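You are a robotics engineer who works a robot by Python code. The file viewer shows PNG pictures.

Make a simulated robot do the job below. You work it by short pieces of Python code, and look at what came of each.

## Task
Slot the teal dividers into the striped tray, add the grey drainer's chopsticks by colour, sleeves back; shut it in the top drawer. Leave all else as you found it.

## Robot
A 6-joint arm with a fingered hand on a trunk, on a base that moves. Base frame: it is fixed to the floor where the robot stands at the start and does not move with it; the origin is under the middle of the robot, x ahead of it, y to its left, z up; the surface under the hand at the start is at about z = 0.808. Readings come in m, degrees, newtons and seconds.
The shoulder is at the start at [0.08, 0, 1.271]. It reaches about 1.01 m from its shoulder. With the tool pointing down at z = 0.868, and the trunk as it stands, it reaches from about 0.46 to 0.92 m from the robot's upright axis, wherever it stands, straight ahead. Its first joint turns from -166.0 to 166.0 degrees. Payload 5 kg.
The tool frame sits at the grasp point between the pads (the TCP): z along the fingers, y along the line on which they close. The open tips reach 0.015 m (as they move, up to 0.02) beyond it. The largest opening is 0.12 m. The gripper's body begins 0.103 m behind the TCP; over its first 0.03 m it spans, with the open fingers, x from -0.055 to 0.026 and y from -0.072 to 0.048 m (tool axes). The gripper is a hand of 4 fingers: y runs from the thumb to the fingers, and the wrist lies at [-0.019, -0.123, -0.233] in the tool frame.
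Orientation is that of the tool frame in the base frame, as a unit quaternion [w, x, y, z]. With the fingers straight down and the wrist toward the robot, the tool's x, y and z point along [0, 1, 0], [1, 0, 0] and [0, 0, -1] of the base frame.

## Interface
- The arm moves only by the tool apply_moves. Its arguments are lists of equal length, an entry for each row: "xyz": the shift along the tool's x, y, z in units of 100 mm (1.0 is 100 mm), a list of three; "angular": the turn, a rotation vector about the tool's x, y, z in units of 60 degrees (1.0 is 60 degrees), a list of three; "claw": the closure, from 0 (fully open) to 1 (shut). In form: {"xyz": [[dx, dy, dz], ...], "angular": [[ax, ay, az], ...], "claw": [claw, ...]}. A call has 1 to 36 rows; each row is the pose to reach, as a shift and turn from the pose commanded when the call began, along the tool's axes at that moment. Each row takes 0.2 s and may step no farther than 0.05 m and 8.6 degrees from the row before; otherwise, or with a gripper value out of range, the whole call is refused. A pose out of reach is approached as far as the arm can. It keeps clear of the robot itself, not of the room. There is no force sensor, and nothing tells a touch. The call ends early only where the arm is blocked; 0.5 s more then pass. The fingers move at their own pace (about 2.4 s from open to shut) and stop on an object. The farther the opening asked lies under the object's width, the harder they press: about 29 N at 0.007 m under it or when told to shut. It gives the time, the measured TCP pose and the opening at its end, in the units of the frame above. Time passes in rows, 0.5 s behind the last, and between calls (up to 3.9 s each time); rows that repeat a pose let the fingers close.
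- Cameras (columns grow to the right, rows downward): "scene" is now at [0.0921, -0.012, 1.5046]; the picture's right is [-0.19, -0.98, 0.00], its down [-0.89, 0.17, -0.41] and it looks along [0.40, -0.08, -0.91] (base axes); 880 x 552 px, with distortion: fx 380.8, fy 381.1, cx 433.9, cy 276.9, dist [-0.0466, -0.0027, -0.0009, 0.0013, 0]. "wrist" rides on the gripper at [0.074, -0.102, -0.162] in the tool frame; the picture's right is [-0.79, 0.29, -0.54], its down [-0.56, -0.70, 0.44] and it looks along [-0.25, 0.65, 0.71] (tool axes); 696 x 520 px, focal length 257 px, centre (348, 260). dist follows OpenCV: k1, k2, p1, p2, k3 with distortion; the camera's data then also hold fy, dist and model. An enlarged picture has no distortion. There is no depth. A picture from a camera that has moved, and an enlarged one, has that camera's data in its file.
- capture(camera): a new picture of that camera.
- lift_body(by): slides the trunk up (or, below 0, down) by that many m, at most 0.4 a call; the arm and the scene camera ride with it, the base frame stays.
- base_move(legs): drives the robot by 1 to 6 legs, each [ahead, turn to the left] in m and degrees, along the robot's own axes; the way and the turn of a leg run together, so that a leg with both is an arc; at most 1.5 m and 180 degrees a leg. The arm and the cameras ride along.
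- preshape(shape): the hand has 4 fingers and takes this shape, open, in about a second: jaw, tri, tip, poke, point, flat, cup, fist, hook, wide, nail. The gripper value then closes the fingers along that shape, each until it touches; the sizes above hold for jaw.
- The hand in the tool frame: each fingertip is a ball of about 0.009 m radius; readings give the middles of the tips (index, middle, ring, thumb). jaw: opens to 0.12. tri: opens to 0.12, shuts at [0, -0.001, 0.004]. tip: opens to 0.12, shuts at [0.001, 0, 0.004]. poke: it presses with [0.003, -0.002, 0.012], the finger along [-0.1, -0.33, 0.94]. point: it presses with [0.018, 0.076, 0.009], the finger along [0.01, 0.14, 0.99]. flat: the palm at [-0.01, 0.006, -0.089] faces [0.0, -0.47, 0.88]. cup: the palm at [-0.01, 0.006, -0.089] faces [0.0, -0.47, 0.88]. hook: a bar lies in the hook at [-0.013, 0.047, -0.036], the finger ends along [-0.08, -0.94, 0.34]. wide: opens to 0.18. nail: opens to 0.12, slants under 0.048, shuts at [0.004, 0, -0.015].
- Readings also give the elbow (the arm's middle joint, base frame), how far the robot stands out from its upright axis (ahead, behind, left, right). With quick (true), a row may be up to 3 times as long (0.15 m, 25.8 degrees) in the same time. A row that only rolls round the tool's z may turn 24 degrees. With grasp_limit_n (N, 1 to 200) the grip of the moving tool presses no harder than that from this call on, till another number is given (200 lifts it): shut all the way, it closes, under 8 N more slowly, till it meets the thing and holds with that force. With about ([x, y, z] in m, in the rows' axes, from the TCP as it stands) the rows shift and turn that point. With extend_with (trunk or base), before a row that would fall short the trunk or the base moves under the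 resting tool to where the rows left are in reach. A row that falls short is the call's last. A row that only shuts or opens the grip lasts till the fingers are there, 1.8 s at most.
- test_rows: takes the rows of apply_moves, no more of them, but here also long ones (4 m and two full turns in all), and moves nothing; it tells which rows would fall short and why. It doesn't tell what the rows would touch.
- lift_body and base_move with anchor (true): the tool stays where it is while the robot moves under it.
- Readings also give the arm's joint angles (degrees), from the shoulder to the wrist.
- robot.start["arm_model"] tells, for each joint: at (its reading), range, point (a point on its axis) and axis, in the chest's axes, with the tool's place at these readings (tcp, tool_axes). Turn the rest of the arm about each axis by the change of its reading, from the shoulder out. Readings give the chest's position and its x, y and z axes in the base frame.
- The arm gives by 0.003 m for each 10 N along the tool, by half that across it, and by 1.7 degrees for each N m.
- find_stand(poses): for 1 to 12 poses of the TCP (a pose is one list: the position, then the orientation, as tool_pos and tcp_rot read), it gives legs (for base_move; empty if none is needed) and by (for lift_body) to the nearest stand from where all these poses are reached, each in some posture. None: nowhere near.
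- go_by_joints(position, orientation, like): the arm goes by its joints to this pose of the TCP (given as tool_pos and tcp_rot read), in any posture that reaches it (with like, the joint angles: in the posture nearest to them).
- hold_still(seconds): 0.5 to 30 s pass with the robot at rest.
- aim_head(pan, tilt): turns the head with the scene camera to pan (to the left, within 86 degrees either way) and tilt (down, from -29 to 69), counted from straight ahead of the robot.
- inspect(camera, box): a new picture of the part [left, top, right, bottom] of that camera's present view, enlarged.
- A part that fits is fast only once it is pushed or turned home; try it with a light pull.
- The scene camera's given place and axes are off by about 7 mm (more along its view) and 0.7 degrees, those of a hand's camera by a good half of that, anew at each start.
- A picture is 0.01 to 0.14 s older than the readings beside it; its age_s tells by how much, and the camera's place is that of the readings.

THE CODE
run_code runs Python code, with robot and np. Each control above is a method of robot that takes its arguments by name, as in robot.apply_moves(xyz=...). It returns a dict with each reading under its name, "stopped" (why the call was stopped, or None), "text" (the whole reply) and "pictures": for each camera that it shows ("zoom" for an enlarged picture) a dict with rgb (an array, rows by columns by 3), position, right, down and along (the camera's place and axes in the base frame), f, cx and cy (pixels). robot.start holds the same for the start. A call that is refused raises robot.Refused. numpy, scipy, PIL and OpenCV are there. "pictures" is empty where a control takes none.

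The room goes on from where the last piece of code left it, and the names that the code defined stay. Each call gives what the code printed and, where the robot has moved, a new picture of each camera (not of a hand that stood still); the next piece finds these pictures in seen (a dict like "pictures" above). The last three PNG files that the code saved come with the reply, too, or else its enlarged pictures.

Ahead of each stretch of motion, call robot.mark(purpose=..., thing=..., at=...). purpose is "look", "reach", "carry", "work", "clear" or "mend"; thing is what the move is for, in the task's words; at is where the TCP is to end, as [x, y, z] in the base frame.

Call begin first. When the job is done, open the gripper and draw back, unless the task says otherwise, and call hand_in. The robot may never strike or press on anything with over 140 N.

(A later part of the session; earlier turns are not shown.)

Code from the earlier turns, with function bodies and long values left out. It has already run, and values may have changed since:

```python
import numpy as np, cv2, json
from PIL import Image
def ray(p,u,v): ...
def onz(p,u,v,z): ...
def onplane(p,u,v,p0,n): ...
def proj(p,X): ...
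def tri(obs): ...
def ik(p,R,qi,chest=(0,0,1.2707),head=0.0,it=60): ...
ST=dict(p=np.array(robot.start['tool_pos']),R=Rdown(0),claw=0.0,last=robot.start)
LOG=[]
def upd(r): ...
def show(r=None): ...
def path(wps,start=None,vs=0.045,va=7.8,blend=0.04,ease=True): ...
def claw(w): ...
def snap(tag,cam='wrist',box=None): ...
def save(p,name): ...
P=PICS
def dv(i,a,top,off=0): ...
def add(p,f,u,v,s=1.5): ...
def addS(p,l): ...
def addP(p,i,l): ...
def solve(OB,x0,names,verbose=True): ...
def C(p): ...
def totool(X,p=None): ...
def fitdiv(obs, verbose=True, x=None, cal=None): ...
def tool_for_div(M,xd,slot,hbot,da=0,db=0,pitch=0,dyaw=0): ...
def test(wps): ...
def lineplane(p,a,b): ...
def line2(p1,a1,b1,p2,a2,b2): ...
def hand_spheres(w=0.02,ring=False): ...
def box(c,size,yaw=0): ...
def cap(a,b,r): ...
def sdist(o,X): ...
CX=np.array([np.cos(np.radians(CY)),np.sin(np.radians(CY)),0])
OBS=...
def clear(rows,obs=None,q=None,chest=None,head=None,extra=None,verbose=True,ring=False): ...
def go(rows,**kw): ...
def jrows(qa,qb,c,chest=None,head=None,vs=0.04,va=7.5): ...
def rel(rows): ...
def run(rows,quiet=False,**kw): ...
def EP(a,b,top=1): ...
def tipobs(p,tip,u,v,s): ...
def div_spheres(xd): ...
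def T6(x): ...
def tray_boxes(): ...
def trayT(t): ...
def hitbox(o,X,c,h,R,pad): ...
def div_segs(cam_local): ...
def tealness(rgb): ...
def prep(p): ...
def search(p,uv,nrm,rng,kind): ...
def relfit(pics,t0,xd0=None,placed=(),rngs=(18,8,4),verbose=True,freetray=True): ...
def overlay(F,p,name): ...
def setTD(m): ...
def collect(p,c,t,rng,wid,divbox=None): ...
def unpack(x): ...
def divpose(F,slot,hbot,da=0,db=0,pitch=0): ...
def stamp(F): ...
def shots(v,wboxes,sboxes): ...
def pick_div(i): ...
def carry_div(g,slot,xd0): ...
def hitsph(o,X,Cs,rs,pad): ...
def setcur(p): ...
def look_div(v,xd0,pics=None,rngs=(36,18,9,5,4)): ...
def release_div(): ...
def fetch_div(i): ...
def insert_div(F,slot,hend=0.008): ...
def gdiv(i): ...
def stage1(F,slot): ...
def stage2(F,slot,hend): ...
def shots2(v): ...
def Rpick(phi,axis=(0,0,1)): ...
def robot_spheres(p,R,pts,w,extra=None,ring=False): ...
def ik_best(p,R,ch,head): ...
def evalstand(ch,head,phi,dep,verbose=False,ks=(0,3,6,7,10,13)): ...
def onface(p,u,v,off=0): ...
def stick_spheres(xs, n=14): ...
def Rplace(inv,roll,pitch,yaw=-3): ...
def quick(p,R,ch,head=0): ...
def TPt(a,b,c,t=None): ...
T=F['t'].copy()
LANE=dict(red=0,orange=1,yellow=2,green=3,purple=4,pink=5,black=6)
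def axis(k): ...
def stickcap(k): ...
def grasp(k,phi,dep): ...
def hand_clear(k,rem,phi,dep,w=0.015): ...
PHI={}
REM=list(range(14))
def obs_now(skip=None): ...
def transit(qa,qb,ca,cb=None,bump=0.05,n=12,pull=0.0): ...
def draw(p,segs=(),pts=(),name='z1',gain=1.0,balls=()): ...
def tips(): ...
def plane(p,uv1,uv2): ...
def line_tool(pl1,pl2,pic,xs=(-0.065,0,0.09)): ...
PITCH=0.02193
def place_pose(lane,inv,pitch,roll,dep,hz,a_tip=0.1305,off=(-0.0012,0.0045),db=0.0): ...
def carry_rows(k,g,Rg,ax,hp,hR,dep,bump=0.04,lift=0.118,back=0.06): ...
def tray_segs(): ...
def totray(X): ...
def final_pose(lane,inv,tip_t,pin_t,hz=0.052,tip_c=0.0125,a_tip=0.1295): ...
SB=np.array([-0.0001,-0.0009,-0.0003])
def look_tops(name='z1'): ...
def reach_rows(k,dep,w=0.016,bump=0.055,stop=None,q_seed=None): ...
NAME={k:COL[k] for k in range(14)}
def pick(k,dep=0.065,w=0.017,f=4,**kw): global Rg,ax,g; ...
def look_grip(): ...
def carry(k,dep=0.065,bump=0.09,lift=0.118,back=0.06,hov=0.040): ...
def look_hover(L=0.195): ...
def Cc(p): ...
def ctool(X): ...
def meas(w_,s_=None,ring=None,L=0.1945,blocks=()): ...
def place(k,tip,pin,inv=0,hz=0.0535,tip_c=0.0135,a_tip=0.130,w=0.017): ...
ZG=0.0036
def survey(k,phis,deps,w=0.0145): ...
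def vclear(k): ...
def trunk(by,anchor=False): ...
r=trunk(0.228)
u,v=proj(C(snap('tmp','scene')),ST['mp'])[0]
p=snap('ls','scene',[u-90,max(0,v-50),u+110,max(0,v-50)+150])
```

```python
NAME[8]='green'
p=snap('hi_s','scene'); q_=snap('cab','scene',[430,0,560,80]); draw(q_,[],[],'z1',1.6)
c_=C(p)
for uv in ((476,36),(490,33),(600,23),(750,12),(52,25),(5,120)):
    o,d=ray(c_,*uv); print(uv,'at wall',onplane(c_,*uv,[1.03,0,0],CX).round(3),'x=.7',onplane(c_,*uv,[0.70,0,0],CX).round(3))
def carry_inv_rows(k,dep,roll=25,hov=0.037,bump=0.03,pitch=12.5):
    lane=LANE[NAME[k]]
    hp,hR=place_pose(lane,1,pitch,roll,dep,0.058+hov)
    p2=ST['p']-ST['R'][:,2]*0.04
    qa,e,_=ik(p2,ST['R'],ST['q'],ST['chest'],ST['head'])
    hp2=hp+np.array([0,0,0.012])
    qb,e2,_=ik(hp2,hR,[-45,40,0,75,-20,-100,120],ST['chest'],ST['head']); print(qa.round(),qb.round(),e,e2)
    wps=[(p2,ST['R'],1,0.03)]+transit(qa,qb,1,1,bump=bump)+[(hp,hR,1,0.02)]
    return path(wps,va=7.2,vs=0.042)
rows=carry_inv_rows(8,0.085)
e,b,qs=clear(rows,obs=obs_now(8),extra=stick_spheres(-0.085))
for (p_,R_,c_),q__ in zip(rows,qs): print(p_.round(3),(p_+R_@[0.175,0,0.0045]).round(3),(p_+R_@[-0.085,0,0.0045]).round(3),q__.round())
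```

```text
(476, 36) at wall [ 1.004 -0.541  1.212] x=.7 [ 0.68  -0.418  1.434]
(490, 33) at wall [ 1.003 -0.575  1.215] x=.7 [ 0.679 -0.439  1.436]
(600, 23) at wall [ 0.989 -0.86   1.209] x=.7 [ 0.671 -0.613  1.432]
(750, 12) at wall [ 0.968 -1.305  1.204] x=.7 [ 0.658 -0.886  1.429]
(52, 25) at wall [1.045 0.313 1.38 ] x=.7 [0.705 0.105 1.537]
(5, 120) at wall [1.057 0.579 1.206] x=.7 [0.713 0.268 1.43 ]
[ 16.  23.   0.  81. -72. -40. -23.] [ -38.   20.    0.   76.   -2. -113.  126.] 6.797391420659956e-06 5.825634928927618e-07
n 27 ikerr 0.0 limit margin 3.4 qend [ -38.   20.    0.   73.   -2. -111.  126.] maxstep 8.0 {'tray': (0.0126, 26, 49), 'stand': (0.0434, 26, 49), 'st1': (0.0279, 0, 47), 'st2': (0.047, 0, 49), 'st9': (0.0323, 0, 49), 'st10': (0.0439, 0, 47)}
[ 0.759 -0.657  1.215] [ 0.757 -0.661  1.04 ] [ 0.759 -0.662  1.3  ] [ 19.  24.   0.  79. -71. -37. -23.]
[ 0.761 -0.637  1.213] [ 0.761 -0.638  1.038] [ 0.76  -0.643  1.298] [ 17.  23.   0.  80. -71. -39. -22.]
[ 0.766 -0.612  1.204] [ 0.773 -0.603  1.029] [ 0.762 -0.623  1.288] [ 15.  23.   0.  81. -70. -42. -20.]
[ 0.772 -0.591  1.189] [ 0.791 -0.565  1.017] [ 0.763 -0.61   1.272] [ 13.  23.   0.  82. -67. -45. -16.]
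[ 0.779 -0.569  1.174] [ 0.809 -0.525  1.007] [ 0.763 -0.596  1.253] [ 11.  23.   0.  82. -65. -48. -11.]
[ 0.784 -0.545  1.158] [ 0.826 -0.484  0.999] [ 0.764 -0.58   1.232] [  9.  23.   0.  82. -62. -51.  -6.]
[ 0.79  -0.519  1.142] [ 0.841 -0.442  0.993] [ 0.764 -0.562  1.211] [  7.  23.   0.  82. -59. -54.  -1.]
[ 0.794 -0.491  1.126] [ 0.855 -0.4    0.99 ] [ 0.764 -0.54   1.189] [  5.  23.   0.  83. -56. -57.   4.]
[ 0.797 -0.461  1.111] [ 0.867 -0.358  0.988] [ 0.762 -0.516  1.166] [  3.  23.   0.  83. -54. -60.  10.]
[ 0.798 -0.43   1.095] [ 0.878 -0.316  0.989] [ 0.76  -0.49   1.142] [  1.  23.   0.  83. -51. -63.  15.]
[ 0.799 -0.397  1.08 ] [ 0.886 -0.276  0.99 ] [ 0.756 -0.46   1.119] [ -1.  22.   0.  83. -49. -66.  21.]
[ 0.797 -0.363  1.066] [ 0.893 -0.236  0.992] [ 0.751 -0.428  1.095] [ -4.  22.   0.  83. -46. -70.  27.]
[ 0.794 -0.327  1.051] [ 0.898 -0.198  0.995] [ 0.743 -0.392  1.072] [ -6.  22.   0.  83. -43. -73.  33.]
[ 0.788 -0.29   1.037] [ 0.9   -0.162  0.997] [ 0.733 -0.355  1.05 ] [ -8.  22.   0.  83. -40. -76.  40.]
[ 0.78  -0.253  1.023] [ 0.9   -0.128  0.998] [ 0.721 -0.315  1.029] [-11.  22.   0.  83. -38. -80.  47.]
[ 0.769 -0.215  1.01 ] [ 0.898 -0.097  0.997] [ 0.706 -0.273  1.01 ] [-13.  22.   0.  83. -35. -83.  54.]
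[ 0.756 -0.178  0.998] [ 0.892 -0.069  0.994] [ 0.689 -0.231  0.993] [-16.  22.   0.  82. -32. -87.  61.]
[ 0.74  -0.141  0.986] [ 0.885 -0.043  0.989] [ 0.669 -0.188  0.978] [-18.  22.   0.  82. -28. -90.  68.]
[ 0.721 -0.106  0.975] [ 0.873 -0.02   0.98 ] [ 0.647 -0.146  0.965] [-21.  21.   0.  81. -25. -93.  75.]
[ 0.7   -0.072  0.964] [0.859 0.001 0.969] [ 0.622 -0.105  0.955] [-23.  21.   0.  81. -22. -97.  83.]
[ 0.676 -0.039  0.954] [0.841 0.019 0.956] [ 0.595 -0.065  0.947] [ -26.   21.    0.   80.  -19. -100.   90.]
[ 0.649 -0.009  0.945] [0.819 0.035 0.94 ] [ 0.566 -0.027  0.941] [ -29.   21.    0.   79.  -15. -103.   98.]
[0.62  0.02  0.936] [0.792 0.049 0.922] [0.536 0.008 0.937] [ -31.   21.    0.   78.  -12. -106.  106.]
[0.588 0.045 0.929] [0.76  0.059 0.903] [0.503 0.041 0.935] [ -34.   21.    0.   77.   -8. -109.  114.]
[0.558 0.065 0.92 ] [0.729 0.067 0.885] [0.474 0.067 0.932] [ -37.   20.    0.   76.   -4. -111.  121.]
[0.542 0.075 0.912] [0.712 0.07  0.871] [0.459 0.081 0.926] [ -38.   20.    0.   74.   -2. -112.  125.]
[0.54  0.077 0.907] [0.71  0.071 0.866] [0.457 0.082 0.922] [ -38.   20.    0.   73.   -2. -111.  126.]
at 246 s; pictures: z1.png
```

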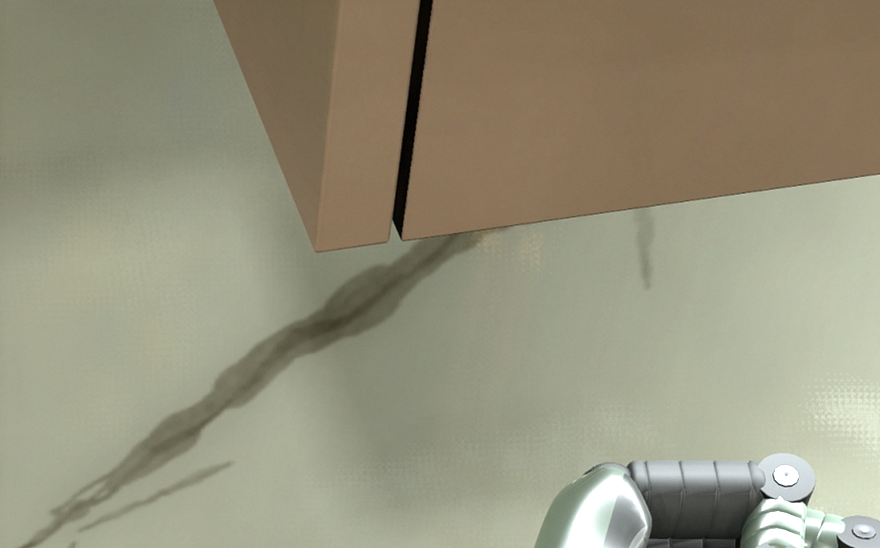

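```python
OBS['cupboard']=box([0.83,-0.93,1.69],[0.36,1.0,0.6],-2.7)
def carry_inv(k,dep,**kw):
    rows=carry_inv_rows(k,dep,**kw)
    e,b,qs=clear(rows,obs=obs_now(k),extra=stick_spheres(-dep)); assert e<1e-3 and min(v[0] for v in b.values())>0.004,b
    robot.mark(purpose='carry',thing='%s chopstick to the %s lane of the tray'%(NAME[k],NAME[k]),at=[float(x) for x in rows[-1][0]-[0,0,0.037]])
    r=run(rows); print(r['fingertips']); REM.remove(k); look_hover_inv(0.26-dep)
def look_hover_inv(L):
    tipw=ST['p']+ST['R']@[L,-0.0012,0.0045]
    u,v=proj(C(snap('tmp')),tipw)[0]; u=max(u,80)
    p=snap('hw','wrist',[u-80,v-55,u+80,v+65]);draw(p,tray_segs(),[tipw],'z1',1.5)
    u,v=proj(C(snap('tmp','scene')),tipw)[0]
    p=snap('hs','scene',[u-70,v-30,u+70,v+58]);draw(p,[],[tipw],'z2',1.5)
    rg=ST['p']+ST['R']@[L-0.094,-0.0012,0.0045]
    p=snap('hr','wrist',[215,225,375,345]);draw(p,[],[rg],'z3',1.8)
    print('pred',proj(C(P['hw']),tipw).round(0),proj(C(P['hs']),tipw).round(0),proj(C(P['hr']),rg).round(0))
carry_inv(8,0.085)
```

```text
[ 16.  23.   0.  81. -72. -40. -23.] [ -38.   20.    0.   76.   -2. -113.  126.] 6.797391420659956e-06 5.825634928927618e-07
n 27 ikerr 0.0 limit margin 3.4 qend [ -38.   20.    0.   73.   -2. -111.  126.] maxstep 8.0 {'tray': (0.0126, 26, 49), 'stand': (0.0434, 26, 49), 'st1': (0.0279, 0, 47), 'st2': (0.047, 0, 49), 'st9': (0.0323, 0, 49), 'st10': (0.0439, 0, 47)}
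t 252.2 pos [0.5393, 0.0762, 0.9095] dpos mm [-0.9 -0.4  2.1] drot [-0.04 -0.11  0.32] w 0.0001 q [-38.2, 20.2, 0.0, 74.2, -2.3, -111.4, 125.5] chest [0.0722, -0.2042, 1.552] stop None
[[0.0116, 0.0055, 0.0055], [-0.0115, 0.0059, 0.005], [-0.033, -0.007, -0.074], [0.0001, -0.0073, 0.0028]]
pred [[350. 243.]] [[448. 189.]] [[138. 166.]]
at 254 s; pictures: scene, wrist, z1.png, z2.png, z3.png
```

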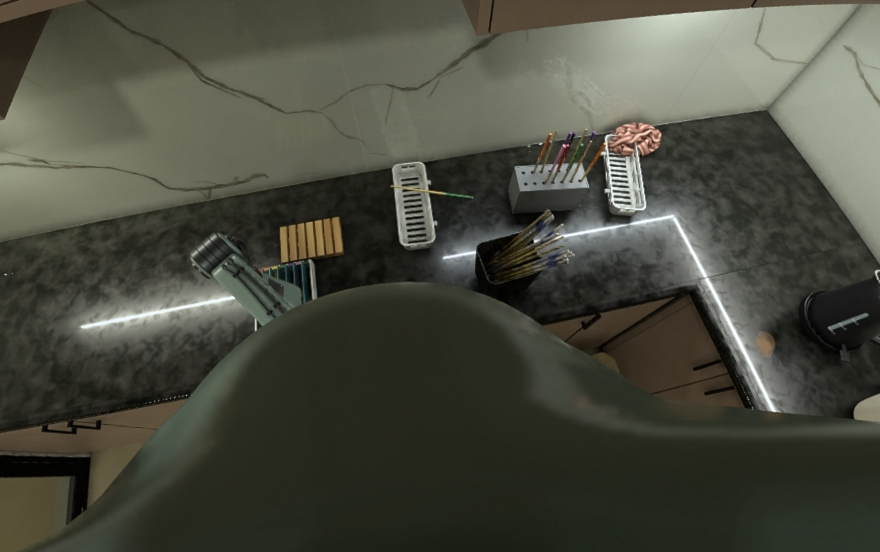

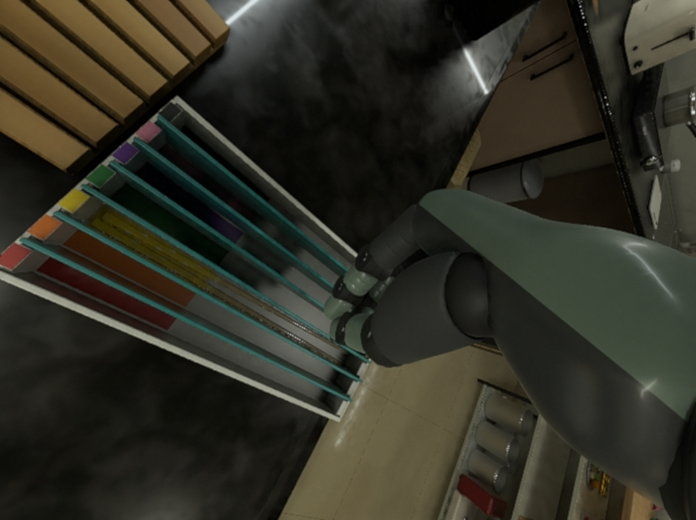

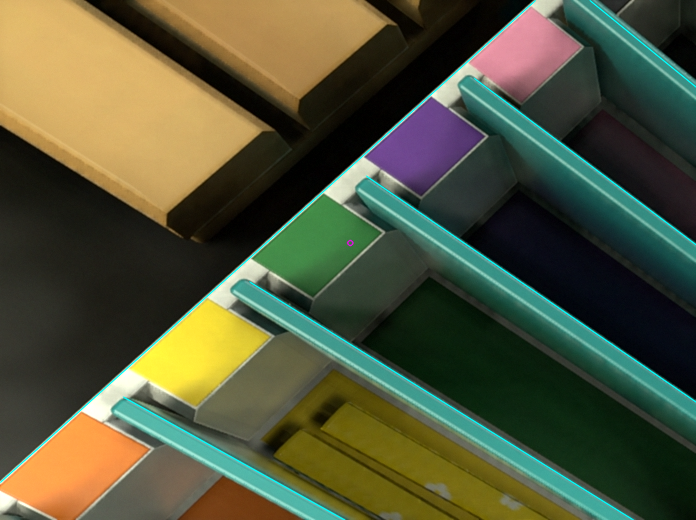

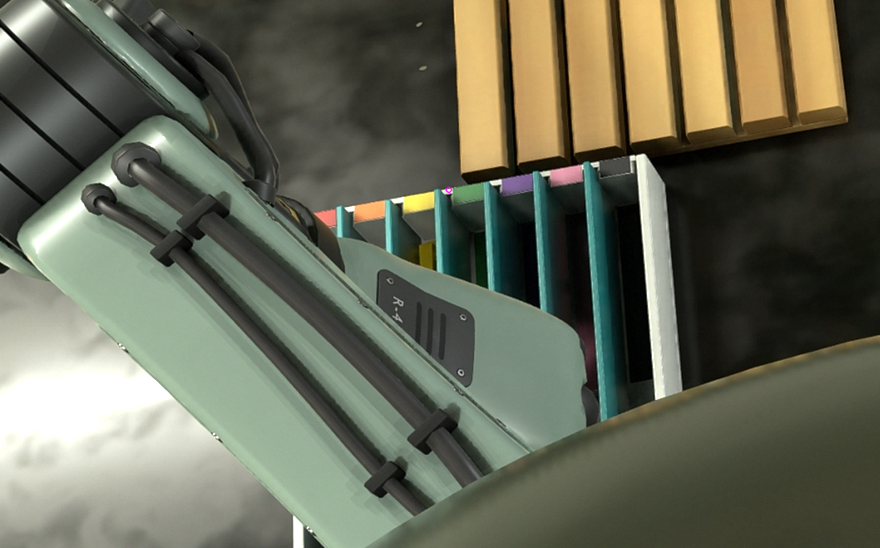

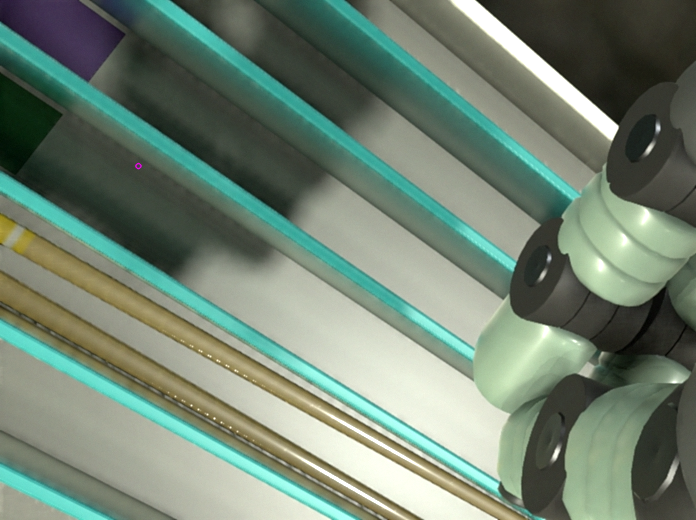

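```python
REM_done=[0,7]
for L_ in LOG:
    f=L_.get('fingertips')
    if f and abs(f[3][1])<0.014: print(L_['time'],L_['shape'],L_['gripper_width'],'cd',round(((f[0][1]+f[1][1])/2-f[3][1])*1e3,1),f[0],f[1],f[3])
def inhand_y(p,uvs,y=-0.001):
    return [ (p['cR'].T@(onplane(C(p),*uv,p['cp']+p['cR'][:,1]*y,p['cR'][:,1])+(SB if p['cam']=='scene' else 0)-p['cp'])*1e3).round(1) for uv in uvs]
print(inhand_y(P['gs'],[(510,40),(357,466)]), inhand_y(P['gw'],[(146,116),(380,262)]))
print(inhand_y(P['ls'],[(451,62),(362,302),(328,400)]))
p=snap('f0','scene',[380,150,500,255]); draw(p,[],[],'z1',1.4)
save(P['hi_s'],'z2')
```

```text
9.3 tri 0.0001 cd 14.1 [0.0097, 0.0077, 0.0041] [-0.0083, 0.0074, 0.0043] [0.0002, -0.0066, 0.0026]
10.6 tri 0.0001 cd 14.2 [0.0104, 0.0074, 0.0037] [-0.012, 0.0078, 0.0036] [0.0002, -0.0066, 0.0026]
13.4 tri 0.0001 cd -0.4 [0.0129, 0.0079, 0.0042] [-0.0133, -0.002, -0.0008] [0.0002, 0.0034, -0.0009]
35.4 tri 0.0 cd 17.9 [0.0118, 0.0077, 0.0048] [-0.0104, 0.0094, 0.0047] [0.0001, -0.0094, 0.004]
37.5 tri 0.0 cd 17.9 [0.0118, 0.0077, 0.0048] [-0.0104, 0.0094, 0.0047] [0.0001, -0.0094, 0.004]
39.0 tri 0.0 cd 17.9 [0.0118, 0.0077, 0.0048] [-0.0104, 0.0094, 0.0047] [0.0001, -0.0094, 0.004]
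47.9 tri 0.0 cd 17.4 [0.0119, 0.0065, 0.0052] [-0.0104, 0.0094, 0.0047] [0.0001, -0.0094, 0.004]
49.4 tri 0.0 cd 17.4 [0.0119, 0.0065, 0.0052] [-0.0104, 0.0094, 0.0047] [0.0001, -0.0094, 0.004]
50.9 tri 0.0 cd 17.4 [0.0119, 0.0065, 0.0052] [-0.0104, 0.0094, 0.0047] [0.0001, -0.0094, 0.004]
52.2 tri 0.0 cd 18.6 [0.0118, 0.0065, 0.0047] [-0.0104, 0.0094, 0.0047] [0.0002, -0.0106, 0.0029]
53.5 tri 0.0 cd 18.6 [0.0118, 0.0065, 0.0047] [-0.0104, 0.0094, 0.0047] [0.0002, -0.0106, 0.0029]
58.4 tri 0.0037 cd 22.1 [0.0109, 0.0102, 0.005] [-0.0111, 0.0114, 0.0051] [0.0004, -0.0113, 0.004]
60.0 tri 0.0016 cd 17.9 [0.0124, 0.0074, 0.0057] [-0.0116, 0.0094, 0.0049] [-0.0002, -0.0095, 0.0029]
63.6 tri 0.001 cd 17.7 [0.0124, 0.0074, 0.0057] [-0.0117, 0.009, 0.0049] [-0.0002, -0.0095, 0.0029]
65.9 tri 0.001 cd 17.7 [0.0124, 0.0074, 0.0057] [-0.0117, 0.009, 0.0049] [-0.0002, -0.0095, 0.0029]
67.2 tri 0.0032 cd 22.9 [0.0113, 0.0112, 0.0055] [-0.0115, 0.0109, 0.0056] [0.0, -0.0118, 0.0034]
72.2 tri 0.0 cd 18.2 [0.0106, 0.0074, 0.0047] [-0.0119, 0.0082, 0.0051] [0.0004, -0.0104, 0.0021]
76.0 tri 0.0003 cd 19.0 [0.0111, 0.0093, 0.004] [-0.0112, 0.008, 0.0039] [0.0004, -0.0104, 0.0021]
78.7 tri 0.0003 cd 16.9 [0.0113, 0.0075, 0.0051] [-0.0112, 0.008, 0.0039] [0.0001, -0.0091, 0.003]
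80.4 tri 0.0003 cd 15.9 [0.0113, 0.0075, 0.0051] [-0.0111, 0.0077, 0.0049] [0.0002, -0.0083, 0.0025]
82.3 tri 0.0052 cd 22.6 [0.0128, 0.0111, 0.0048] [-0.0107, 0.0112, 0.0051] [-0.0014, -0.0114, 0.0035]
87.6 tri 0.0 cd 18.7 [0.0118, 0.0073, 0.0045] [-0.0117, 0.0079, 0.0042] [-0.0011, -0.0111, 0.0033]
91.7 tri 0.0 cd 19.1 [0.0118, 0.0073, 0.0045] [-0.0111, 0.0081, 0.004] [-0.0009, -0.0114, 0.0032]
94.1 tri 0.0 cd 17.5 [0.0118, 0.0073, 0.0045] [-0.0111, 0.0081, 0.004] [-0.0012, -0.0098, 0.003]
95.8 tri 0.0 cd 17.5 [0.0118, 0.0073, 0.0045] [-0.0111, 0.0081, 0.004] [-0.0012, -0.0098, 0.003]
97.7 tri 0.0039 cd 23.7 [0.0119, 0.0103, 0.0044] [-0.0107, 0.0117, 0.0054] [0.0002, -0.0127, 0.0041]
103.1 tri 0.0002 cd 17.8 [0.011, 0.0091, 0.0057] [-0.0114, 0.0093, 0.0052] [-0.0002, -0.0086, 0.0023]
107.3 tri 0.0002 cd 12.2 [0.0114, 0.0071, 0.0041] [-0.0114, 0.0071, 0.0041] [-0.0006, -0.0051, 0.0026]
112.5 tri 0.0002 cd 17.1 [0.0124, 0.0066, 0.0047] [-0.0111, 0.0078, 0.0043] [-0.0005, -0.0099, 0.0038]
117.0 tri 0.0002 cd 16.9 [0.0105, 0.0063, 0.0053] [-0.0111, 0.0076, 0.0048] [-0.0005, -0.0099, 0.0038]
118.5 tri 0.0002 cd 16.9 [0.0105, 0.0063, 0.0053] [-0.0111, 0.0076, 0.0048] [-0.0005, -0.0099, 0.0038]
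120.0 tri 0.0002 cd 17.0 [0.0111, 0.0072, 0.0051] [-0.0111, 0.0076, 0.0048] [0.0008, -0.0096, 0.0036]
121.9 tri 0.0042 cd 24.6 [0.0106, 0.0114, 0.0056] [-0.0114, 0.0115, 0.0044] [0.0006, -0.0132, 0.0034]
147.5 tri 0.0002 cd 17.9 [0.0112, 0.0085, 0.005] [-0.0109, 0.0077, 0.0054] [-0.0002, -0.0098, 0.0027]
149.7 tri 0.0002 cd 17.6 [0.0117, 0.0076, 0.0049] [-0.0128, 0.0073, 0.0047] [0.0009, -0.0101, 0.003]
158.5 tri 0.0002 cd 18.5 [0.0117, 0.0076, 0.0049] [-0.0115, 0.0089, 0.0053] [0.0002, -0.0102, 0.003]
159.6 tri 0.0002 cd 18.5 [0.0117, 0.0076, 0.0049] [-0.0115, 0.0089, 0.0053] [0.0002, -0.0102, 0.003]
161.3 tri 0.0002 cd 17.9 [0.0117, 0.0076, 0.0049] [-0.0108, 0.0078, 0.0044] [0.0002, -0.0102, 0.003]
163.1 tri 0.0029 cd 23.6 [0.0113, 0.0117, 0.0042] [-0.0112, 0.011, 0.0046] [0.0007, -0.0122, 0.004]
212.5 tri 0.0034 cd 21.2 [0.0126, 0.0089, 0.0048] [-0.012, 0.0096, 0.0037] [0.0, -0.012, 0.0031]
218.5 tri 0.0012 cd 21.6 [0.0126, 0.0089, 0.0048] [-0.0116, 0.0098, 0.0039] [0.001, -0.0122, 0.0036]
227.7 tri 0.0014 cd 21.6 [0.0111, 0.0102, 0.0049] [-0.0104, 0.0107, 0.0044] [0.0003, -0.0111, 0.0043]
233.6 tri 0.0021 cd 21.1 [0.0111, 0.0102, 0.0049] [-0.0104, 0.0107, 0.0044] [0.0004, -0.0106, 0.0037]
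243.2 tri 0.003 cd 19.8 [0.0113, 0.0087, 0.0049] [-0.012, 0.0092, 0.0034] [0.0, -0.0108, 0.0028]
246.4 tri 0.003 cd 19.8 [0.0113, 0.0087, 0.0049] [-0.0105, 0.0092, 0.004] [0.0, -0.0108, 0.0028]
252.2 tri 0.0001 cd 13.0 [0.0116, 0.0055, 0.0055] [-0.0115, 0.0059, 0.005] [0.0001, -0.0073, 0.0028]
[array([-87. ,  -1. ,   2.6]), array([70.7, -1. ,  5.4])] [array([69. , -1. ,  5.9]), array([18.4, -1. ,  5.5])]
[array([-87.9,  -1. ,   2.8]), array([79.5, -1. ,  3.8]), array([170.4,  -1. ,   6.2])]
at 256 s; pictures: z1.png, z2.png
```

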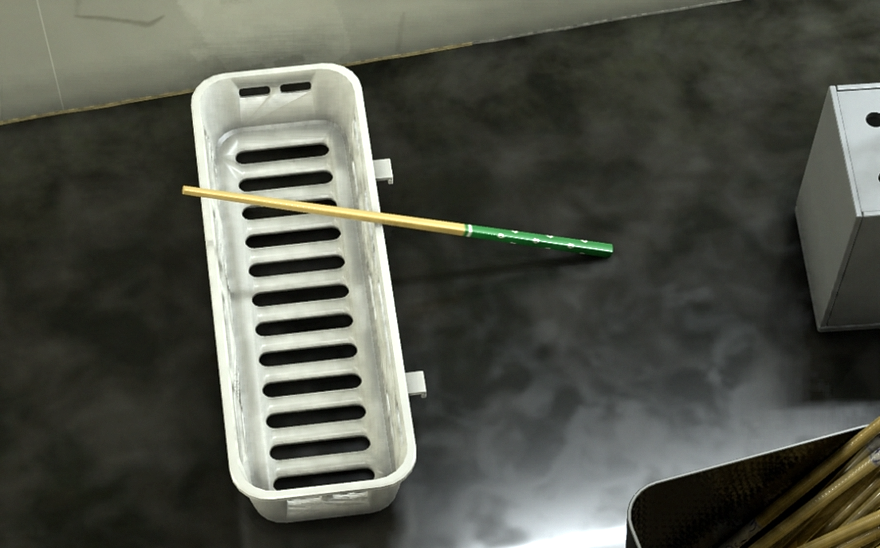

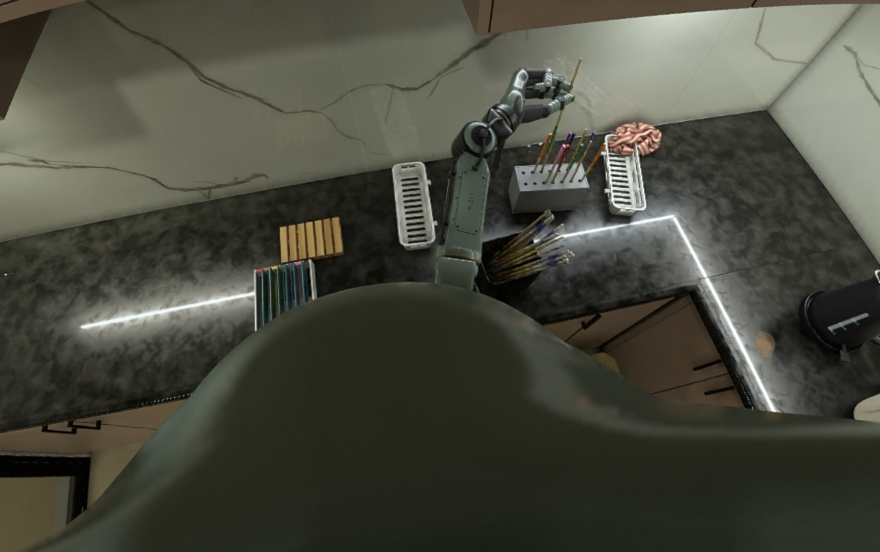

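```python
def remap_tool(p,xr=(-0.10,0.10),zr=(-0.03,0.03),y=-0.001,s=4400):
    xs=np.arange(xr[0],xr[1],1/s); zs=np.arange(zr[0],zr[1],1/s); Xg,Zg=np.meshgrid(xs,zs)
    pts=np.stack([Xg.ravel(),np.full(Xg.size,y),Zg.ravel()],1)
    uv=proj(C(p),(p['tR']@pts.T).T+p['tp']-(SB if p['cam']=='scene' else 0)).astype(np.float32)
    return cv2.remap(p['rgb'],uv[:,0].reshape(Xg.shape),uv[:,1].reshape(Xg.shape),cv2.INTER_CUBIC)
A_=remap_tool(P['gs']);B_=remap_tool(P['ls'])
Image.fromarray(np.clip(np.vstack([A_,B_])*1.3,0,255).astype(np.uint8)).save('z1.png')
pw=snap('tmp'); 
for uv in ((110,178),(248,264),(320,311)): print((totool(onplane(C(pw),*uv,pw['tp']+pw['tR'][:,1]*-0.001,pw['tR'][:,1]),pw)*1e3).round(1))
p=snap('f1','scene',[380,150,500,255]); print(np.abs(p['rgb'].astype(float)-P['f0']['rgb']).mean()); draw(p,[],[],'z2',1.4)
```

```text
[174.2  -1.    6. ]
[81.2 -1.   5.2]
[19.2 -1.   7.2]
0.804109295509843
at 258 s; pictures: z1.png, z2.png
```

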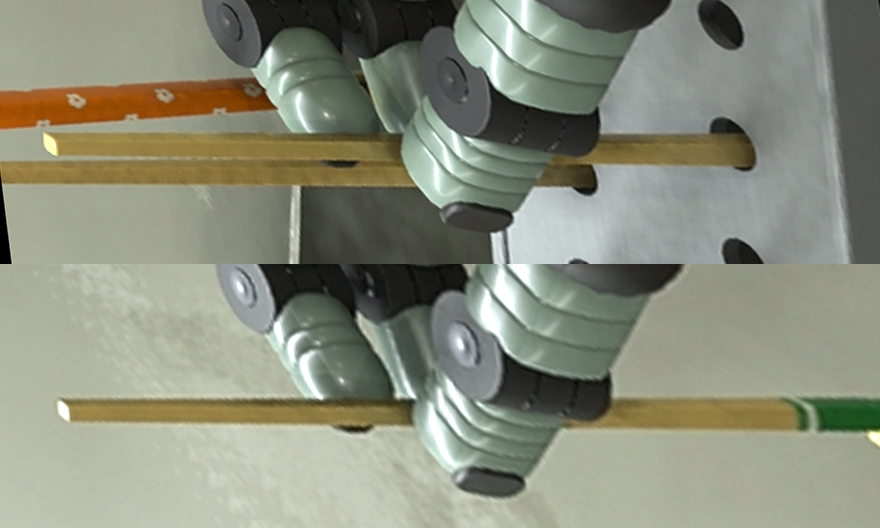

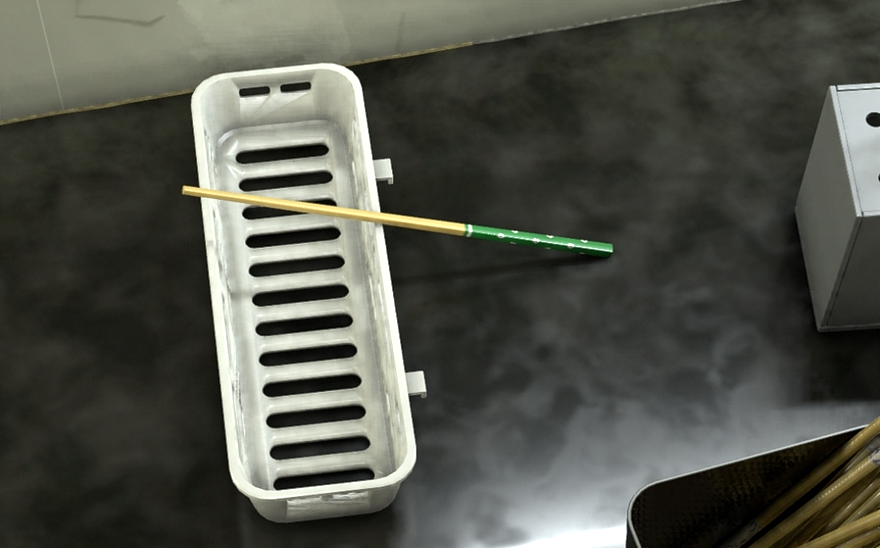

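```python
p=snap('f2','scene',[435,180,485,211]); draw(p,[],[],'z1',1.4)
c_=C(P['f1'])
E=onz(c_,612,250,0.8088+0.0035)
def on_sphere(c_,uv,E,L):
    o,d=ray(c_,*uv); b_=d@(o-E); cc=(o-E)@(o-E)-L*L; s=np.sqrt(b_*b_-cc); return [o+d*(-b_-s),o+d*(-b_+s)]
print('end',E,'tip',on_sphere(c_,(183,190),E,0.26),'ring',on_sphere(c_,(464,229),E,0.094))
Tp=on_sphere(c_,(183,190),E,0.26)[0]; d_=(Tp-E)/0.26; print(d_,np.degrees(np.arcsin(d_[2])))
o,d=ray(c_,383,218); 
s_=np.linalg.lstsq(np.stack([d_,-d],1),o-E,rcond=None)[0]; print('rim crossing',E+d_*s_[0],s_)
# placing an upside-down stick held near its middle, thin end down
def place_pose_mid(lane,pitch,roll,dep,hz,a_tip=0.130,off=(-0.0012,0.0045)):
    R=Rplace(1,roll,-pitch,np.degrees(T[2])); X=TPt(-a_tip+dep*np.cos(np.radians(pitch)),(3-lane)*PITCH,hz)
    return X-R@np.array([0,off[0],off[1]]),R
for lane in (0,5,6):
  for roll in (0,12,25):
    row=[]
    for z in (1.3265,1.36,1.40):
        c2=ST['chest'].copy(); c2[2]=z
        a1=quick(*place_pose_mid(lane,17,roll,0.125,0.056),c2,ST['head']); a2=quick(*place_pose_mid(lane,17,roll,0.125,0.095),c2,ST['head'])
        row.append('%.2f/%3.0f/%3.0f'%(a1[0],a1[1],a2[1]))
    print(lane,roll,row)
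```

```text
end [ 0.8274 -0.5169  0.8123] tip [array([ 0.8718, -0.2734,  0.8919]), array([ 0.9283, -0.2774,  0.8203])] ring [array([ 0.8433, -0.429 ,  0.8415]), array([ 0.8772, -0.4393,  0.7941])]
[0.1708 0.9365 0.3062] 17.83137429377465
rim crossing [ 0.8519 -0.3828  0.8562] [0.1433 1.165 ]
0 0 ['0.63/128/132', '0.65/125/129', '0.66/120/125']
0 12 ['0.58/125/130', '0.60/121/126', '0.61/116/121']
0 25 ['0.53/120/125', '0.55/115/120', '0.57/109/115']
5 0 ['0.55/130/134', '0.57/126/130', '0.59/122/126']
5 12 ['0.50/126/131', '0.52/122/127', '0.54/117/122']
5 25 ['0.46/121/127', '0.48/116/122', '0.50/110/116']
6 0 ['0.54/130/133', '0.55/126/130', '0.57/121/126']
6 12 ['0.49/126/131', '0.51/122/127', '0.53/117/122']
6 25 ['0.45/121/127', '0.47/116/122', '0.49/110/116']
at 260 s; pictures: z1.png
```

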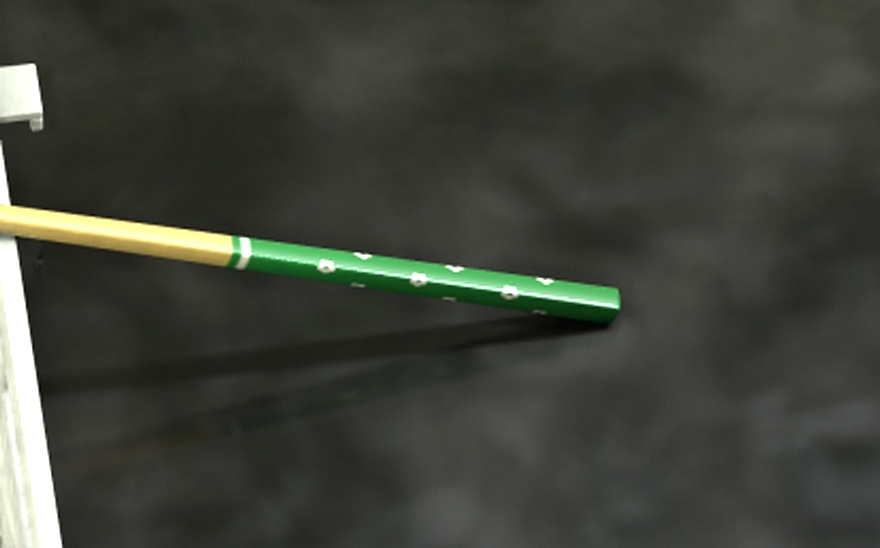

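```python
GE,GD=E.copy(),d_.copy()
def fallen_grasp(E,d_,dep=0.07,roll=5):
    z=np.array([0,0,-1.]); z-=d_*(z@d_); z/=np.linalg.norm(z); y=np.cross(z,d_)
    z=z*np.cos(np.radians(roll))+y*np.sin(np.radians(roll)); R=np.stack([d_,np.cross(z,d_),z],1)
    return E+d_*dep-R@np.array([0,-0.0008,ZG]),R
g,Rg=fallen_grasp(GE,GD); print(g,Rg)
chl=ST['chest'].copy(); chl[2]=1.3265
pre=g-Rg[:,2]*0.035
print(quick(g,Rg,chl,ST['head']),quick(pre,Rg,chl,ST['head']))
qg=ik_best(g,Rg,chl,ST['head']); print(qg)
clear([(pre,Rg,claw(0.02)),(g,Rg,claw(0.02))],obs=obs_now(),q=qg,chest=chl)
dz=ST['chest'][2]-1.3265
hi=pre+[0,0,dz]; qb,e,_=ik(hi,Rg,qg,ST['chest'],ST['head']); print(qb,e)
wps=transit(ST['q'],qb,1,claw(0.02),bump=0.02)
rows=path(wps,vs=0.045,va=7.6); clear(rows,obs=obs_now())
print(np.round([r_[0] for r_ in rows],3))
for s in np.linspace(0,1,6):
    c2=ST['chest'].copy(); c2[2]-=dz*s; clear([(hi-[0,0,dz*s],Rg,claw(0.02))],obs=obs_now(),q=qb,chest=c2)
```

```text
[ 0.8397 -0.4526  0.8372] [[ 0.1708  0.9753  0.1405]
 [ 0.9365 -0.2049  0.2845]
 [ 0.3062  0.083  -0.9483]]
(np.float64(0.6748451842924948), np.float64(65.06241150702925)) (np.float64(0.662240138410281), np.float64(69.9315957329328))
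[ 26.3038  35.9942   0.      64.2068  28.7539 -65.0384 -16.4055]
n 2 ikerr 0.0 limit margin 45.1 qend [ 26.  36.   0.  64.  29. -65. -16.] maxstep 4.9 {'counter': (0.0112, 1, 7), 'holder': (0.0486, 1, 'arm5')}
[ 27.3402  36.7403   0.      68.4568  28.3585 -69.9099 -14.7812] 6.183640405300503e-06
n 19 ikerr 0.0 limit margin 4.4 qend [ 27.  37.   0.  68.  28. -70. -15.] maxstep 9.4 {'tray': (0.042, 0, 0), 'cupboard': (0.0371, 18, 33)}
[[ 0.548  0.074  0.911]
 [ 0.567  0.068  0.92 ]
 [ 0.596  0.057  0.933]
 [ 0.625  0.041  0.947]
 [ 0.655  0.021  0.962]
 [ 0.683 -0.004  0.976]
 [ 0.71  -0.033  0.991]
 [ 0.735 -0.066  1.004]
 [ 0.756 -0.101  1.016]
 [ 0.775 -0.137  1.027]
 [ 0.792 -0.176  1.037]
 [ 0.805 -0.215  1.046]
 [ 0.816 -0.256  1.055]
 [ 0.825 -0.297  1.064]
 [ 0.83  -0.338  1.072]
 [ 0.834 -0.38   1.08 ]
 [ 0.835 -0.422  1.088]
 [ 0.835 -0.451  1.094]
 [ 0.835 -0.463  1.096]]
n 1 ikerr 0.0 limit margin 45.1 qend [ 27.  37.   0.  68.  28. -70. -15.] maxstep 0 {'cupboard': (0.0372, 0, 33)}
n 1 ikerr 0.0 limit margin 45.1 qend [ 27.  37.   0.  68.  28. -70. -15.] maxstep 0 {}
n 1 ikerr 0.0 limit margin 45.1 qend [ 27.  37.   0.  68.  28. -70. -15.] maxstep 0 {}
n 1 ikerr 0.0 limit margin 45.1 qend [ 27.  37.   0.  68.  28. -70. -15.] maxstep 0 {}
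n 1 ikerr 0.0 limit margin 45.1 qend [ 27.  37.   0.  68.  28. -70. -15.] maxstep 0 {}
n 1 ikerr 0.0 limit margin 45.1 qend [ 27.  37.   0.  68.  28. -70. -15.] maxstep 0 {'counter': (0.0444, 0, 7)}
at 260 s; pictures: none, as the robot has not moved
```

```python
robot.mark(purpose='mend',thing='fallen green chopstick, to pick it up by its sleeve',at=[float(x) for x in g])
r=go(rows,obs=obs_now())
r=trunk(-0.228); print(r['trunk travel left (down, up)'])
print('pre',pre, ST['p'])
seg=[(GE,GE+GD*0.26)]
p=snap('fw','wrist',[170,200,420,400]); draw(p,seg,[GE,GE+GD*0.094],'z1',1.5,tips())
u,v=proj(C(snap('tmp','scene')),GE+GD*0.1)[0]
p=snap('fs','scene',[u-80,v-50,u+80,v+50]); draw(p,seg,[GE,GE+GD*0.094,GE+GD*0.26],'z2',1.4,tips())
```

```text
n 19 ikerr 0.0 limit margin 4.4 qend [ 27.  37.   0.  68.  28. -70. -15.] maxstep 9.4 {'tray': (0.042, 0, 0), 'cupboard': (0.0371, 18, 33)}
t 264.5 pos [0.8356, -0.4633, 1.0979] dpos mm [ 0.9 -0.8  2. ] drot [ 0.07  0.29 -0.1 ] w 0.0217 q [27.3, 37.1, 0.0, 68.2, 28.2, -70.2, -14.5] chest [0.072, -0.2046, 1.552] stop None
t 267.7 pos [0.8362, -0.4622, 0.8721] dpos mm [1.5 0.3 0.1] drot [ 0.07  0.29 -0.1 ] w 0.0217 q [27.3, 37.1, 0.0, 67.9, 28.2, -69.8, -14.7] chest [0.0711, -0.2043, 1.3281] stop None
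[-0.606, 0.234]
pre [ 0.8347 -0.4625  0.8704] [ 0.8347 -0.4625  0.872 ]
at 268 s; pictures: scene, wrist, z1.png, z2.png
```

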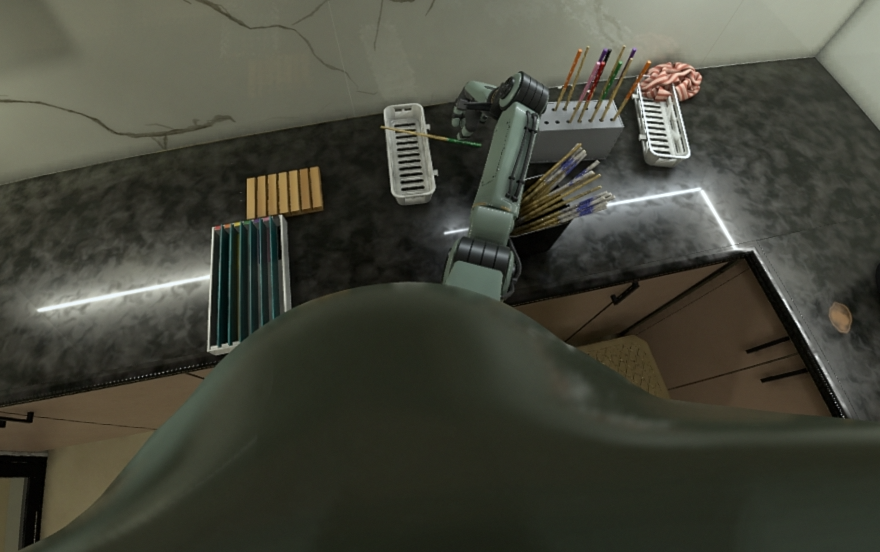

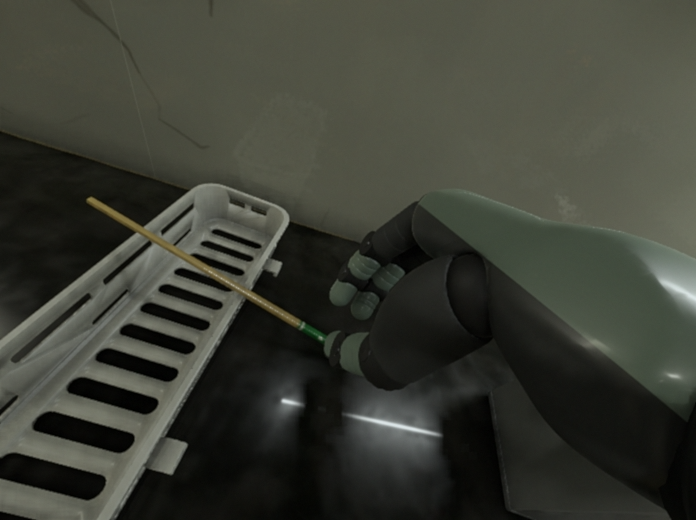

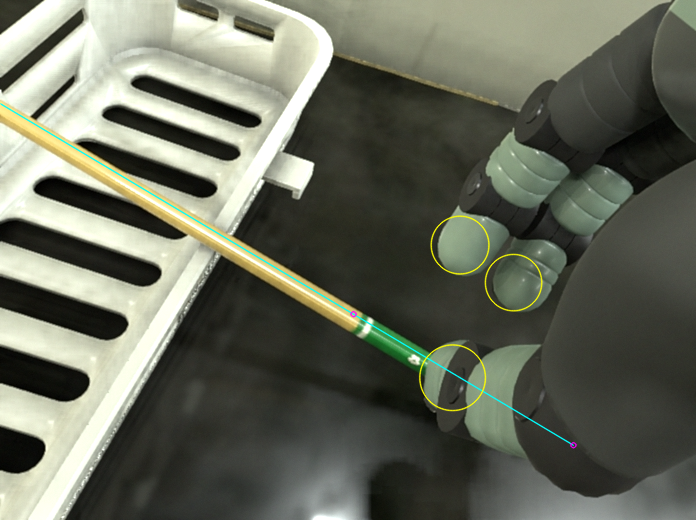

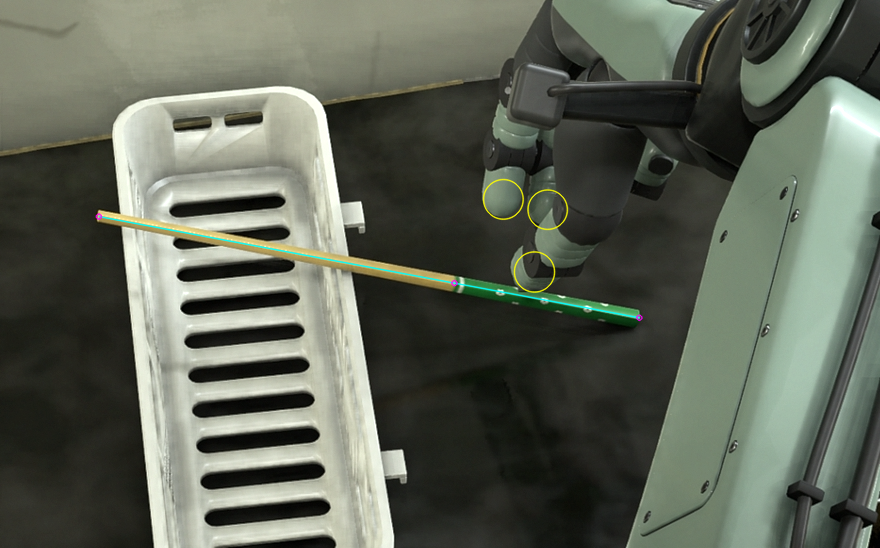

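```python
def trunk(by,anchor=False):
    r=robot.lift_body(by=float(by),anchor=True) if anchor else robot.lift_body(by=float(by))
    global CH
    CH=CH+np.array([0,0,by]); upd(r); LOG.append({k:v for k,v in r.items() if k!='pictures'})
    if not anchor: ST['p']=ST['p']+np.array([0,0,by])
    show(r); return r
CH=np.array([0.0727,-0.203,1.3265])
_upd0=upd
def upd(r):
    _upd0(r)
    if np.linalg.norm(ST['chest']-CH)<0.005: ST['chest']=CH.copy()
ST['chest']=CH.copy()
cw=C(P['fw']); cs=C(P['fs'])
X,res=tri([(cw,355,323),(cs,456,283)]); ringp=GE+GD*0.094; print('tri',((X-ringp)*1e3).round(1),res)
X=onz(cw,355,323,ringp[2]+0.0018); print('wrist+height',((X-ringp)*1e3).round(1))
pf=snap('tmp'); Xt=onz(C(pf),88,200,(GE+GD*0.26)[2]+0.0018); print('tip',((Xt-GE-GD*0.26)*1e3).round(1))
# bring the commanded pose and the reading together half way
ST['p']=ST['p']+np.array([0.0006,0,-0.0006])
GD2=(Xt-X)/np.linalg.norm(Xt-X); GD2=(GD2+GD)/np.linalg.norm(GD2+GD); GE2=X-GD2*0.094
g,Rg=fallen_grasp(GE2,GD2,dep=0.068); print(g,GD2)
rows=path([(g-Rg[:,2]*0.018,Rg,None,0.018),(g,Rg,None,0.013)])+[(g,Rg,ST['claw']),(g,Rg,1.0)]
r=go(rows,obs=obs_now(),grasp_limit_n=4); print(r['fingertips'])
look_grip()
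```

```text
tri [-4.7 -0.4  3.9] [0.0008200606478388324, 0.0008200606478389719]
wrist+height [-4.1 -1.2  1.8]
tip [-4.3 -2.   1.8]
[ 0.8353 -0.4556  0.8384] [0.1704 0.9364 0.3069]
n 7 ikerr 0.0 limit margin 45.4 qend [ 27.  36.   0.  65.  29. -66. -17.] maxstep 1.5 {'counter': (0.0115, 6, 7), 'holder': (0.048, 4, 'arm5')}
t 270.4 pos [0.8347, -0.4549, 0.837] dpos mm [-0.6  0.7 -1.4] drot [ 0.03  0.3  -0.12] w 0.0038 q [26.7, 35.8, 0.0, 64.5, 28.8, -65.5, -16.6] chest [0.0714, -0.2044, 1.3281] stop None
[[0.0112, 0.0096, 0.0045], [-0.0115, 0.0071, 0.0038], [-0.0337, -0.0081, -0.0691], [0.0, -0.0133, 0.0028]]
at 270 s; pictures: scene, wrist, z1.png, z2.png
```

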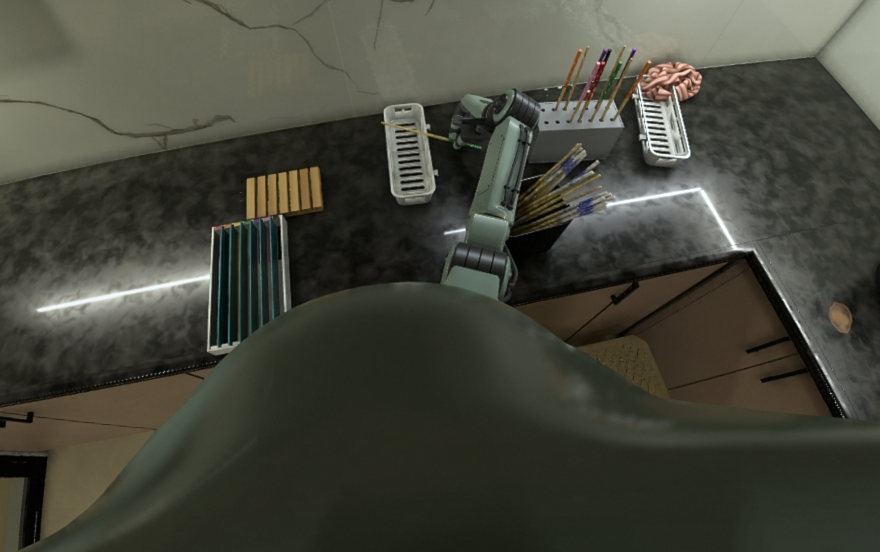

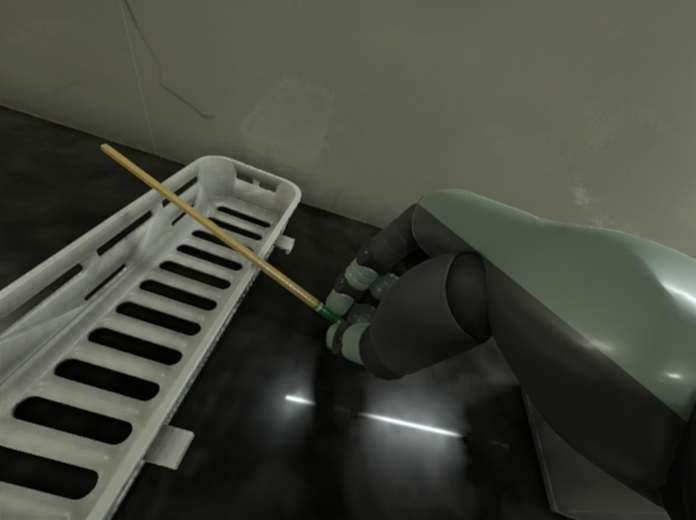

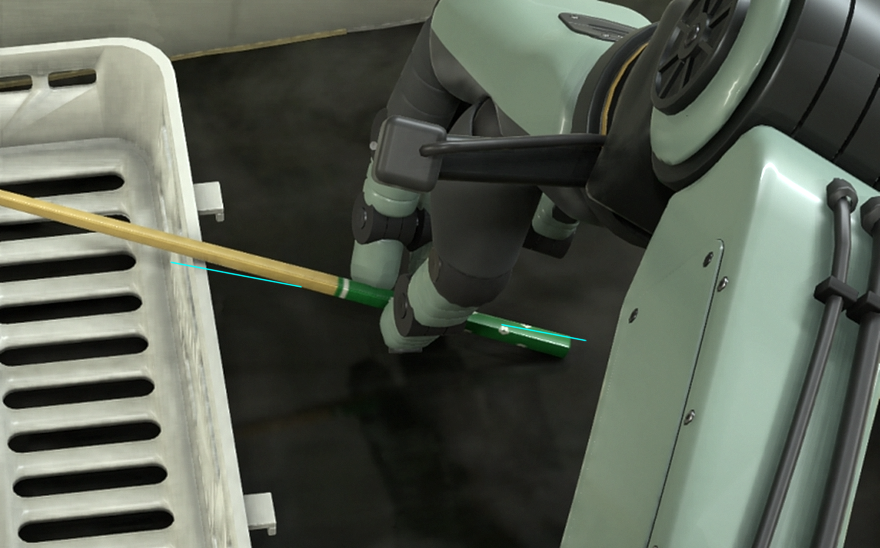

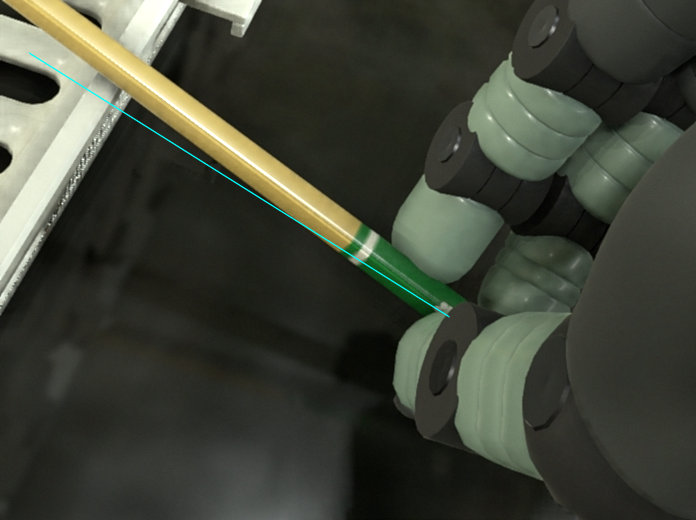

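```python
pl1=plane(P['gw'],(33,8),(420,288)); pl2=plane(P['gs'],(0,198),(568,346))
print(line_tool(pl1,pl2,P['gw'],xs=(-0.068,0,0.025,0.09,0.19))*1e3)
cw=C(P['gw'])
for y in (-0.001,0,0.001): print('ring',totool(onplane(cw,353,240,ST['mp']+ST['mR'][:,1]*y,ST['mR'][:,1]))*1e3)
pf=snap('tmp')
for x in (0.189,0.191,0.193): print('tip',totool(onplane(C(pf),102,146,ST['mp']+ST['mR'][:,0]*x,ST['mR'][:,0]))*1e3)
chh=CH+[0,0,0.228]
qa=np.array([16,23,0,81,-72,-40,-23.]); 
for nm,qa,qb,c2 in (('inv',qa,np.array([-38,20,0,76,-2,-113,126.]),chh),('normal',np.array([12,38,0,78,-72,-47,-23.]),np.array([-25,24,0,103,30,-99,-57.]),CH)):
    print(nm,[tuple(np.round(-R_[2],2).tolist()) for p_,R_,c_ in jrows(qa,qb,1,chest=c2)[::2]])
```

```text
[[-68.      -2.3312   8.072 ]
 [  0.       0.4868   5.0216]
 [ 25.       1.5228   3.9001]
 [ 90.       4.2165   0.9843]
 [190.       8.3607  -3.5016]]
ring [25.1101 -1.     -0.0818]
ring [24.6085  0.      1.6018]
ring [24.1069  1.      3.2853]
tip [189.      11.5925  -1.6529]
tip [191.      13.4568   1.0929]
tip [193.      15.321    3.8387]
inv [(0.96, -0.14, 0.26), (0.65, -0.3, 0.69), (0.26, -0.22, 0.94), (-0.02, 0.03, 1.0), (-0.05, 0.3, 0.95), (0.11, 0.43, 0.9)]
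normal [(0.98, -0.14, 0.14), (0.92, -0.05, 0.39), (0.79, 0.04, 0.61), (0.61, 0.1, 0.78), (0.42, 0.1, 0.9), (0.25, 0.04, 0.97)]
at 270 s; pictures: none, as the robot has not moved
```

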